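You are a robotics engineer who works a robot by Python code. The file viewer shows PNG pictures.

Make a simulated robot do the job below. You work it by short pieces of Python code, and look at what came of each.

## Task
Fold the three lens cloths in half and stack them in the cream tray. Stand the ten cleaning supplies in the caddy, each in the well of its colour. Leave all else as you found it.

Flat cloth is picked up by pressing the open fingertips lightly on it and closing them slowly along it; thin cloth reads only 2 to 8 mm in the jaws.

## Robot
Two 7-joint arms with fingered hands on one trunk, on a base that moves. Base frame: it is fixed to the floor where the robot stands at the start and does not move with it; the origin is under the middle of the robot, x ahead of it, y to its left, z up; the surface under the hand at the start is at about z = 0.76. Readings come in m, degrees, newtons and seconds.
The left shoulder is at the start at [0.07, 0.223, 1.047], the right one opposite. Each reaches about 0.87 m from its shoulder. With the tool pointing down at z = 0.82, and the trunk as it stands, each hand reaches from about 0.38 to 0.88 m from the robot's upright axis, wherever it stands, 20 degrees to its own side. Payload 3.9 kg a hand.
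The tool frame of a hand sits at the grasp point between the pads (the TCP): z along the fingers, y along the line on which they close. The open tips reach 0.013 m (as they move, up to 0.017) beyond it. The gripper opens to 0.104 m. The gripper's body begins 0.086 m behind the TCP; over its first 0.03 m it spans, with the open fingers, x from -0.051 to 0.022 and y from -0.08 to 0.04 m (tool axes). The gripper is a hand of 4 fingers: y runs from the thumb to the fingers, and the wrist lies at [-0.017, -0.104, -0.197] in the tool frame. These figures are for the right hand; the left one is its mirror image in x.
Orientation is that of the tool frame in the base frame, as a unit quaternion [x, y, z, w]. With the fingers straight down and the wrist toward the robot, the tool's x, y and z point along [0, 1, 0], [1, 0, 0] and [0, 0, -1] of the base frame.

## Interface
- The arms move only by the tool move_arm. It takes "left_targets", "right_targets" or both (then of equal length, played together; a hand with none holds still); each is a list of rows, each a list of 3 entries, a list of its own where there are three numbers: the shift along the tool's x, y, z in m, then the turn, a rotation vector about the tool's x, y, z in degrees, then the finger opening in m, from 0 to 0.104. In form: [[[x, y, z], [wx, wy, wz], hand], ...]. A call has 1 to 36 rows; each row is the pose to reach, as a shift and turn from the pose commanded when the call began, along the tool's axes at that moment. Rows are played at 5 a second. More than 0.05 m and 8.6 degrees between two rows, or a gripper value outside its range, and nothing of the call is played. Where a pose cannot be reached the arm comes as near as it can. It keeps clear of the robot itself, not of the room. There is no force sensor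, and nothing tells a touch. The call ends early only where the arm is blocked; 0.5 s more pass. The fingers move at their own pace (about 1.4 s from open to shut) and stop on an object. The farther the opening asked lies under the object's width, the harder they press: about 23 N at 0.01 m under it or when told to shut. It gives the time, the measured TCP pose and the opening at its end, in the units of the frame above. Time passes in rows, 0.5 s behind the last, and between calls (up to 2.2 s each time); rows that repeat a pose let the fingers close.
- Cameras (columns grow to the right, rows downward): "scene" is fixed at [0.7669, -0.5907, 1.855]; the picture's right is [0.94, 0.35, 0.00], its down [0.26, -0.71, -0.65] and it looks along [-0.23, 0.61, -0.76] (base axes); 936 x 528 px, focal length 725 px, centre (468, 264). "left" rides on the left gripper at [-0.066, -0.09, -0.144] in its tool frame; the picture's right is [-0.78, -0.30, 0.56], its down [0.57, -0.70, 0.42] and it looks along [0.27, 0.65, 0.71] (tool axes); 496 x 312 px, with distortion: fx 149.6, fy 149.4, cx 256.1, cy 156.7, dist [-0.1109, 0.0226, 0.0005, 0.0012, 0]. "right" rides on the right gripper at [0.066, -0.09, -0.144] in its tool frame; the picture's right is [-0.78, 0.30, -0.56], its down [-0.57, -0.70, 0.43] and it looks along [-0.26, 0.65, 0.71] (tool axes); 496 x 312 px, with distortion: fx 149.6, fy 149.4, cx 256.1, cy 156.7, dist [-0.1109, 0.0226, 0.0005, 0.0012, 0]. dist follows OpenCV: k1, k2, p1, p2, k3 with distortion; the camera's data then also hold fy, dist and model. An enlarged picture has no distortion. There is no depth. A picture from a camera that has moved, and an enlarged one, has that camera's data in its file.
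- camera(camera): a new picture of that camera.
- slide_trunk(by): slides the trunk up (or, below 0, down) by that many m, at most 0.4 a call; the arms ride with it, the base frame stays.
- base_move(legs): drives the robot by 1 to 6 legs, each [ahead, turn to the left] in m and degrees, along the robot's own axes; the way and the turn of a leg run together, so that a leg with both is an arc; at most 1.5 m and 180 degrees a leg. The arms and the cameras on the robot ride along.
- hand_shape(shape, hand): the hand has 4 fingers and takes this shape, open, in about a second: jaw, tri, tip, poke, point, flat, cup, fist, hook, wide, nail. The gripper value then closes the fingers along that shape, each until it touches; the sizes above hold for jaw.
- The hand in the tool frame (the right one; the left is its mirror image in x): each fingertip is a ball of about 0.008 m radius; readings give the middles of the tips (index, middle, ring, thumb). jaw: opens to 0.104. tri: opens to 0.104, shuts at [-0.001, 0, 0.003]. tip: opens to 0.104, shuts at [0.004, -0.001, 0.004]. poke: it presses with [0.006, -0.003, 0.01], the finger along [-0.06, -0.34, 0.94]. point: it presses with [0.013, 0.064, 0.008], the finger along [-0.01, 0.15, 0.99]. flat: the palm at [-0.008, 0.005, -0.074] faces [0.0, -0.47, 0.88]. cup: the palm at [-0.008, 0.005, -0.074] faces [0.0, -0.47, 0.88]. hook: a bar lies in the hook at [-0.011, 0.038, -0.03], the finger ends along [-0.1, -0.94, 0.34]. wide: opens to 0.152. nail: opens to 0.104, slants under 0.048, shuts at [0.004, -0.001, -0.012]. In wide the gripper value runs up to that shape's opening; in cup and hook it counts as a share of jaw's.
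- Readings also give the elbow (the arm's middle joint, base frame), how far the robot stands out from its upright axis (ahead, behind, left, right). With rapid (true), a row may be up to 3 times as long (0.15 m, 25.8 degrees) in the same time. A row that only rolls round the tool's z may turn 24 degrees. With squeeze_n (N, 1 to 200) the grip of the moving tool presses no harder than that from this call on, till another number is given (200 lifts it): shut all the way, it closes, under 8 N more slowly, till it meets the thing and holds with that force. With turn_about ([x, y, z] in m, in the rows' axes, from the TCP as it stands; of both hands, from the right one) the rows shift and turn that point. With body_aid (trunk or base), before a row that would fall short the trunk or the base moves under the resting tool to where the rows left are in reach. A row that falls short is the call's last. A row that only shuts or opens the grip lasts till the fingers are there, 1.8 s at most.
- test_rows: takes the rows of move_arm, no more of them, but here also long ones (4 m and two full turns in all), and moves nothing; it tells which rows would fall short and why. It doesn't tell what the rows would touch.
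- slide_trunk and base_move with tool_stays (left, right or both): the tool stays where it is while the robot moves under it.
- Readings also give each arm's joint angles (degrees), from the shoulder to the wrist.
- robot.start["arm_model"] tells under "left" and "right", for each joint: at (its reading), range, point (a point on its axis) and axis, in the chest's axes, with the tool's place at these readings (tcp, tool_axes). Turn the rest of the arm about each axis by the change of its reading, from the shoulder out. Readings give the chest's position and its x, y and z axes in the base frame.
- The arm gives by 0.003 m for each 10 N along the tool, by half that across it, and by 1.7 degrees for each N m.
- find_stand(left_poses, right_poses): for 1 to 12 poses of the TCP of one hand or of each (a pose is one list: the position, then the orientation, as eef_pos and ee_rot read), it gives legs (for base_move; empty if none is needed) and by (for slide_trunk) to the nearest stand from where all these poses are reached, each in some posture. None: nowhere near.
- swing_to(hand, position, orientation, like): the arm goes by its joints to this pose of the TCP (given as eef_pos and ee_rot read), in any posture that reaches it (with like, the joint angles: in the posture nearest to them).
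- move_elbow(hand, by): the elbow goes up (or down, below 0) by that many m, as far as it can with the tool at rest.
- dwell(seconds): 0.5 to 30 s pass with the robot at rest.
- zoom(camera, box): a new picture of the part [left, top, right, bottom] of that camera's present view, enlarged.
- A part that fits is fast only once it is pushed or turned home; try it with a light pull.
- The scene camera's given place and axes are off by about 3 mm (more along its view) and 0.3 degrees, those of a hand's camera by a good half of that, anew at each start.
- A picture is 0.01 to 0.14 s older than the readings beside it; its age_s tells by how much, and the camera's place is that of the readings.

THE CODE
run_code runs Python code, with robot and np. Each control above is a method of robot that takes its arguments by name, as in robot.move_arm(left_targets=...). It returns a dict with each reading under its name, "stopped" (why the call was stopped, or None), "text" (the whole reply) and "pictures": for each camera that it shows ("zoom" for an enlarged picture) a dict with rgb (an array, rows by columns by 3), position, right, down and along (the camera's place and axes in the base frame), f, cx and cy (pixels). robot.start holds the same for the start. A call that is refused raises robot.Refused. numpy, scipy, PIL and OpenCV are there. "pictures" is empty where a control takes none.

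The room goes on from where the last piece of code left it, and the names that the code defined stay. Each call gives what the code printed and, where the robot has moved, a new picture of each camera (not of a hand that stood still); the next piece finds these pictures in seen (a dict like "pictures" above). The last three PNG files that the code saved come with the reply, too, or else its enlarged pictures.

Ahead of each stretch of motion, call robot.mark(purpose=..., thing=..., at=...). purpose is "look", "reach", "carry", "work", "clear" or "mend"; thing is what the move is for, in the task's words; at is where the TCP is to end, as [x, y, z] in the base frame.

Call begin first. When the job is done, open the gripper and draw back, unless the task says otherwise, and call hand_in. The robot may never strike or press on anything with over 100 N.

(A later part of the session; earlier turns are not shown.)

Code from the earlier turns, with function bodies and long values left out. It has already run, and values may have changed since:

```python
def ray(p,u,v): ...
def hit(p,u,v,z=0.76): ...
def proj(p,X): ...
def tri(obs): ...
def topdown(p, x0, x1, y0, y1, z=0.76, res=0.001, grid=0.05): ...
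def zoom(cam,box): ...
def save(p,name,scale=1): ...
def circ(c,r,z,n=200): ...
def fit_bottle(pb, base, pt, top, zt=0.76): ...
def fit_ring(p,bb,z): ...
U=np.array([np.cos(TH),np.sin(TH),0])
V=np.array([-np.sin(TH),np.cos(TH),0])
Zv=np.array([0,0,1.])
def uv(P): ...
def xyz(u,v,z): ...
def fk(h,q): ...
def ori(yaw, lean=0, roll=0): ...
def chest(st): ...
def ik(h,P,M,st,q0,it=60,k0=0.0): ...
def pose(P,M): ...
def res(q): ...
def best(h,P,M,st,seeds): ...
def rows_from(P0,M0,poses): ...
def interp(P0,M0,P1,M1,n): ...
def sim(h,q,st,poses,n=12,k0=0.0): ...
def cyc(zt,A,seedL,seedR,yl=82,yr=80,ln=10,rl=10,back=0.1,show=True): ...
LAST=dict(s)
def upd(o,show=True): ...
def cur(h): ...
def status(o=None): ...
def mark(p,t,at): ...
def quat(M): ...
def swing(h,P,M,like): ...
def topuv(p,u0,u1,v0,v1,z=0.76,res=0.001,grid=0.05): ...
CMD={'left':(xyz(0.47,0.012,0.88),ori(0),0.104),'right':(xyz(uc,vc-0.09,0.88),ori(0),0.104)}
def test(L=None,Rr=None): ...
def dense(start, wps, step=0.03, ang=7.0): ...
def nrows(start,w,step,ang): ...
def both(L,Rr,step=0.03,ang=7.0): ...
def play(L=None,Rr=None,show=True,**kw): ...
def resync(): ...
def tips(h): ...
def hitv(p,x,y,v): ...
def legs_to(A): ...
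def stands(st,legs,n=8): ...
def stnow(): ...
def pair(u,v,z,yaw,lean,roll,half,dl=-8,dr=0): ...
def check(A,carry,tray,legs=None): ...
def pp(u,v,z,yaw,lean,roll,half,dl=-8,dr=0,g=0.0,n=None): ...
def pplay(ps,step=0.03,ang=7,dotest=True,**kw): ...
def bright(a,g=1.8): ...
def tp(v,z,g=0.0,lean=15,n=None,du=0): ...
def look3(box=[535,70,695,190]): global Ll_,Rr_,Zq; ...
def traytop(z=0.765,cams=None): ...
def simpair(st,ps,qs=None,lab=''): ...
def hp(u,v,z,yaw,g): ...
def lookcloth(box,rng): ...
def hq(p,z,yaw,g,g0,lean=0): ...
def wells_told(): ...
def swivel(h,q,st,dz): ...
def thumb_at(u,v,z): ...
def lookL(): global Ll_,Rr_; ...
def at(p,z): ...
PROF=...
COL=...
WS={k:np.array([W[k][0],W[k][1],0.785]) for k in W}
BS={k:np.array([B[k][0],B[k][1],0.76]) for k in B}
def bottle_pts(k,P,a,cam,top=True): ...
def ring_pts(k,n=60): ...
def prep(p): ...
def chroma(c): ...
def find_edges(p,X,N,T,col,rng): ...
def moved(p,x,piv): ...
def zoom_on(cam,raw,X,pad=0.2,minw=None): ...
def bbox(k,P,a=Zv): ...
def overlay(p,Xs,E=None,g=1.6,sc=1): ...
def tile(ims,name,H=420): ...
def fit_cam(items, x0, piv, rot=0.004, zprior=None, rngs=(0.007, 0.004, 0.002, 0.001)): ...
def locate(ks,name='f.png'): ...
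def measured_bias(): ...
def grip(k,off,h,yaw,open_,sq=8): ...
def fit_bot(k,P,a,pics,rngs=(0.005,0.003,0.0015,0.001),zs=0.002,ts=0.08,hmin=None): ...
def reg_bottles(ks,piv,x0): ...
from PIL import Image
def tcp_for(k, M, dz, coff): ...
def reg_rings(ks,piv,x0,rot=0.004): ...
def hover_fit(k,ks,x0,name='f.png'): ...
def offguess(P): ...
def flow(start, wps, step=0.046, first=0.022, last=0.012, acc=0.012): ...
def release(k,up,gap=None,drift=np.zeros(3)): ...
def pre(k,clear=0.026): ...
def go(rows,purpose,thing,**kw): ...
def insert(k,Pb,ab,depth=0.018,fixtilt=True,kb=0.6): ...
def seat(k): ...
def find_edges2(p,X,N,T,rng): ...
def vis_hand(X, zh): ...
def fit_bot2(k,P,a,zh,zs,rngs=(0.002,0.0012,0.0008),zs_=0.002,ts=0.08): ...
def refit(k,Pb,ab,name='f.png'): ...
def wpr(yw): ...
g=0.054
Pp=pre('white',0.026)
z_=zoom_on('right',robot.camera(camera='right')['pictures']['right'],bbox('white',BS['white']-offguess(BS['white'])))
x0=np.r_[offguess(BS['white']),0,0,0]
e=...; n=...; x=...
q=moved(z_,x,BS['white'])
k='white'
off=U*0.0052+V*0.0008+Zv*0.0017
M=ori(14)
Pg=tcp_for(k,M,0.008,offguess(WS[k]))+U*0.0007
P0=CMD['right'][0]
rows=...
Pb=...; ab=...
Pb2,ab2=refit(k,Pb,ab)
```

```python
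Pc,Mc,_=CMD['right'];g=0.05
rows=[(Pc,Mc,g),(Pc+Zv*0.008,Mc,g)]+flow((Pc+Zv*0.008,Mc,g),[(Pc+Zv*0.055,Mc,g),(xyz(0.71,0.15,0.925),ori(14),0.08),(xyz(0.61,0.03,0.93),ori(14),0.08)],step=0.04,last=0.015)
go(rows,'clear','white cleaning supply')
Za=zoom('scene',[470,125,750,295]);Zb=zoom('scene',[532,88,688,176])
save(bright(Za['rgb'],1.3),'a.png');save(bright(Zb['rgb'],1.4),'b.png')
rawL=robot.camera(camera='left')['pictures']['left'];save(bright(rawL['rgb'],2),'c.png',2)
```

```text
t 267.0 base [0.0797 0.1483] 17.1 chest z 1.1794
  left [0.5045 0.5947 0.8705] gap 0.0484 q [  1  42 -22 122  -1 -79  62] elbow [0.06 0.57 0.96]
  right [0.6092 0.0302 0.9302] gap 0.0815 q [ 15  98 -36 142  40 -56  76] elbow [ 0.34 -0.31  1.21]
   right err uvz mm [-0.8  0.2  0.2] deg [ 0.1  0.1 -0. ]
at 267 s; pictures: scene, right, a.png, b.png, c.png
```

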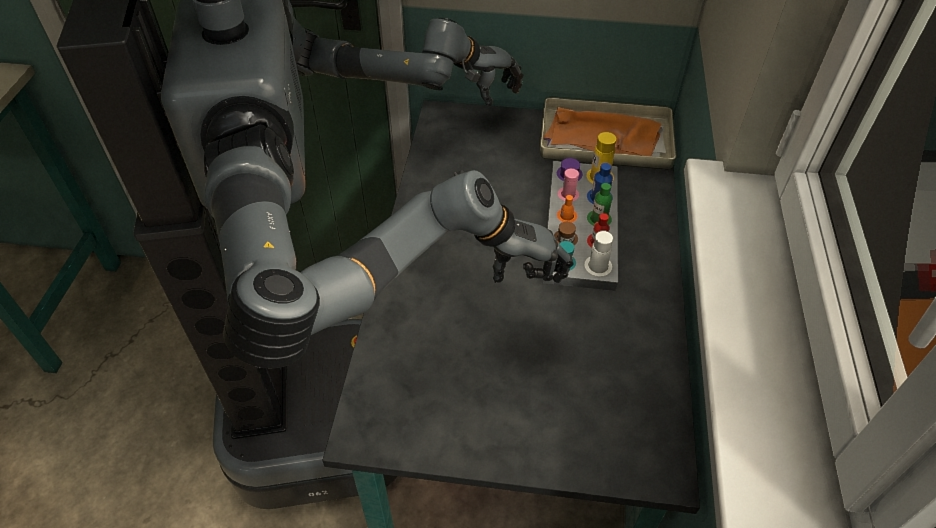

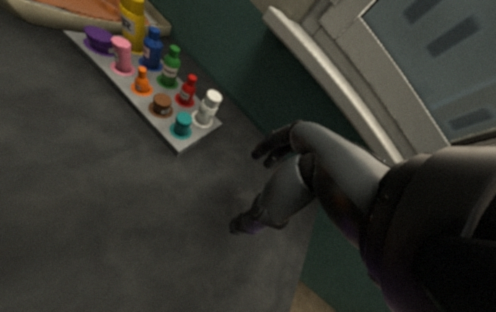

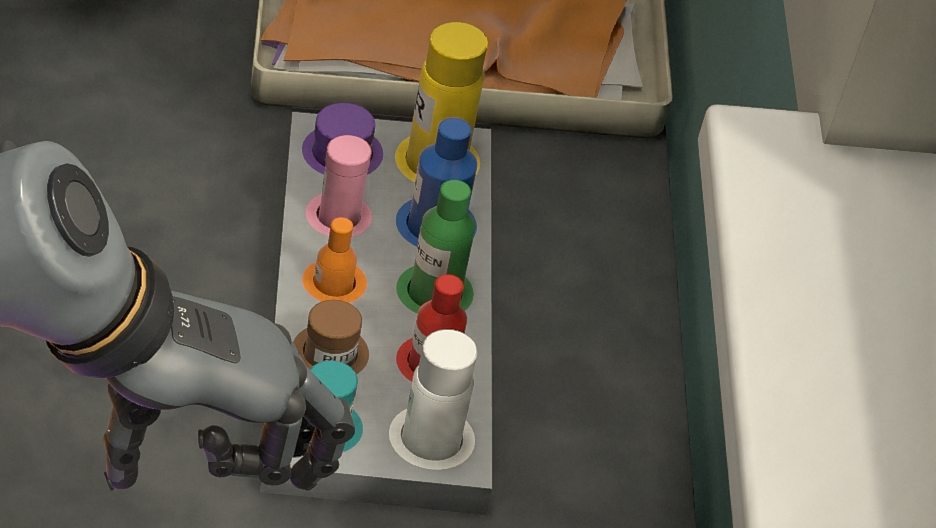

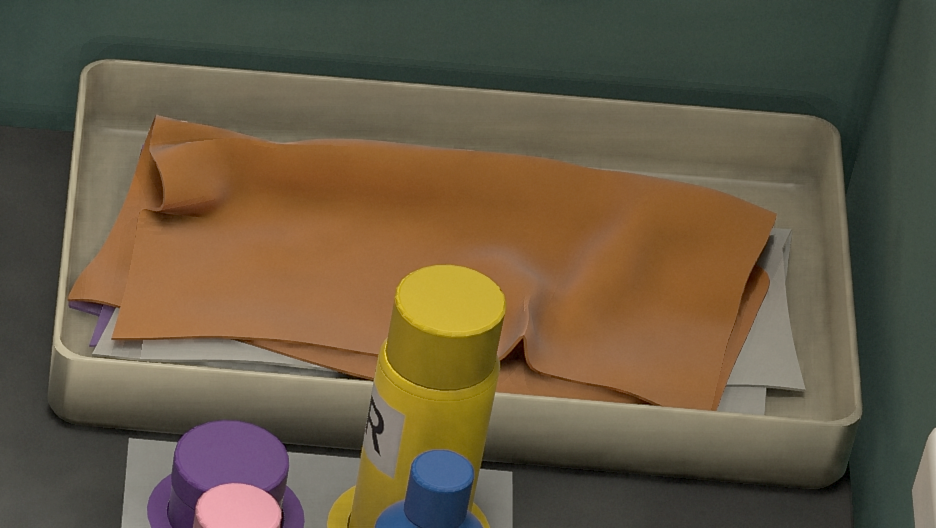

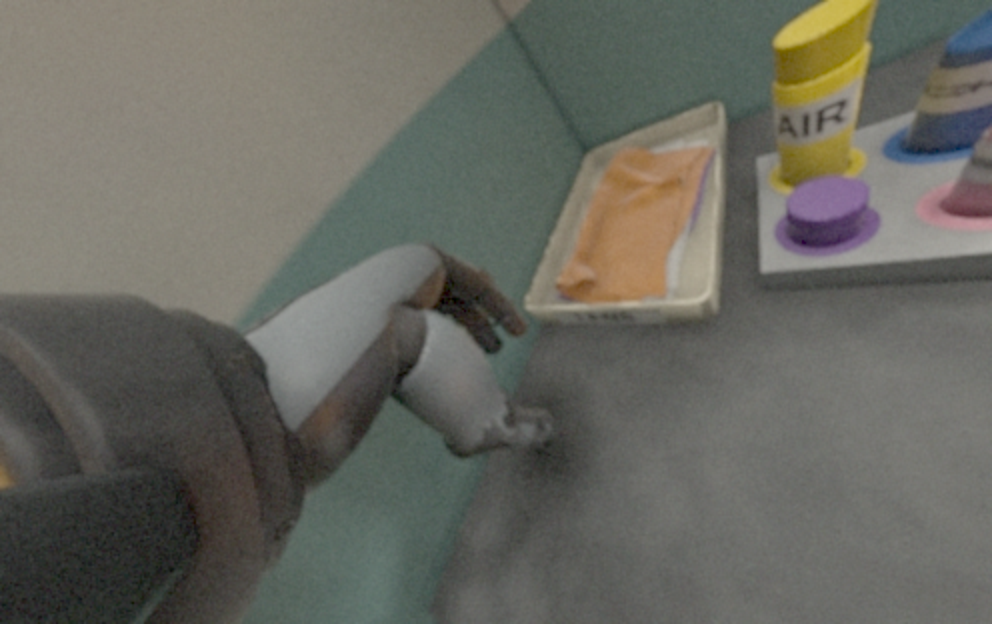

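```python
raw,x,_=reg_rings(['teal','brown','orange','white','red','pink'],WS['brown'],np.r_[offguess(WS['teal']),np.radians([-0.2,-0.3,-0.55])])
zh=moved(zoom('right',[70,0,240,160]),x,WS['brown']);zs=zoom('scene',[520,125,650,290])
def tops(p):
    out=[]
    for k in WS:
        r,hb,hc,rc,H=PROF[k];P=WS[k]-Zv*0.0195;out.append(circ(P+Zv*H,rc,(P+Zv*H)[2],24))
    return out
tile([overlay(zs,tops(zs),g=1.3),overlay(zh,tops(zh),g=1.6)],'a.png',760)
print(zs['rgb'].shape)
```

```text
reg [6.3 0.8 1. ] [-0.23 -0.33 -0.39] [50, 46, 48, 47, 45, 50] 0.13
(528, 936, 3)
at 267 s; pictures: none, as the robot has not moved
```

```python
tile([overlay(zs,tops(zs),g=1.3),overlay(zh,tops(zh),g=1.6)],'final_check.png',560)
import os;print(os.path.abspath('final_check.png'))
```

```text
/workdir/runs/start0/final_check.png
at 267 s; pictures: final_check.png
```

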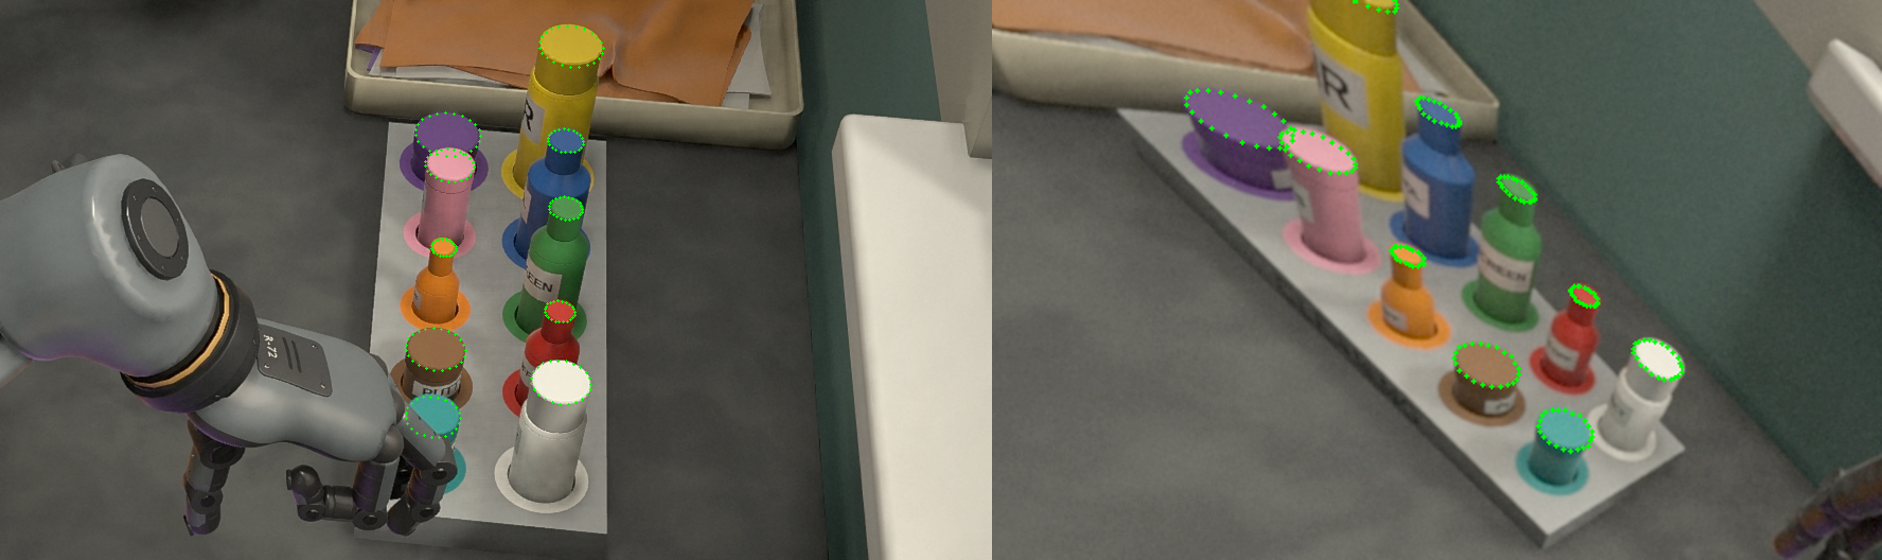

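Request:
hand_in()

```text
Handed in.
```

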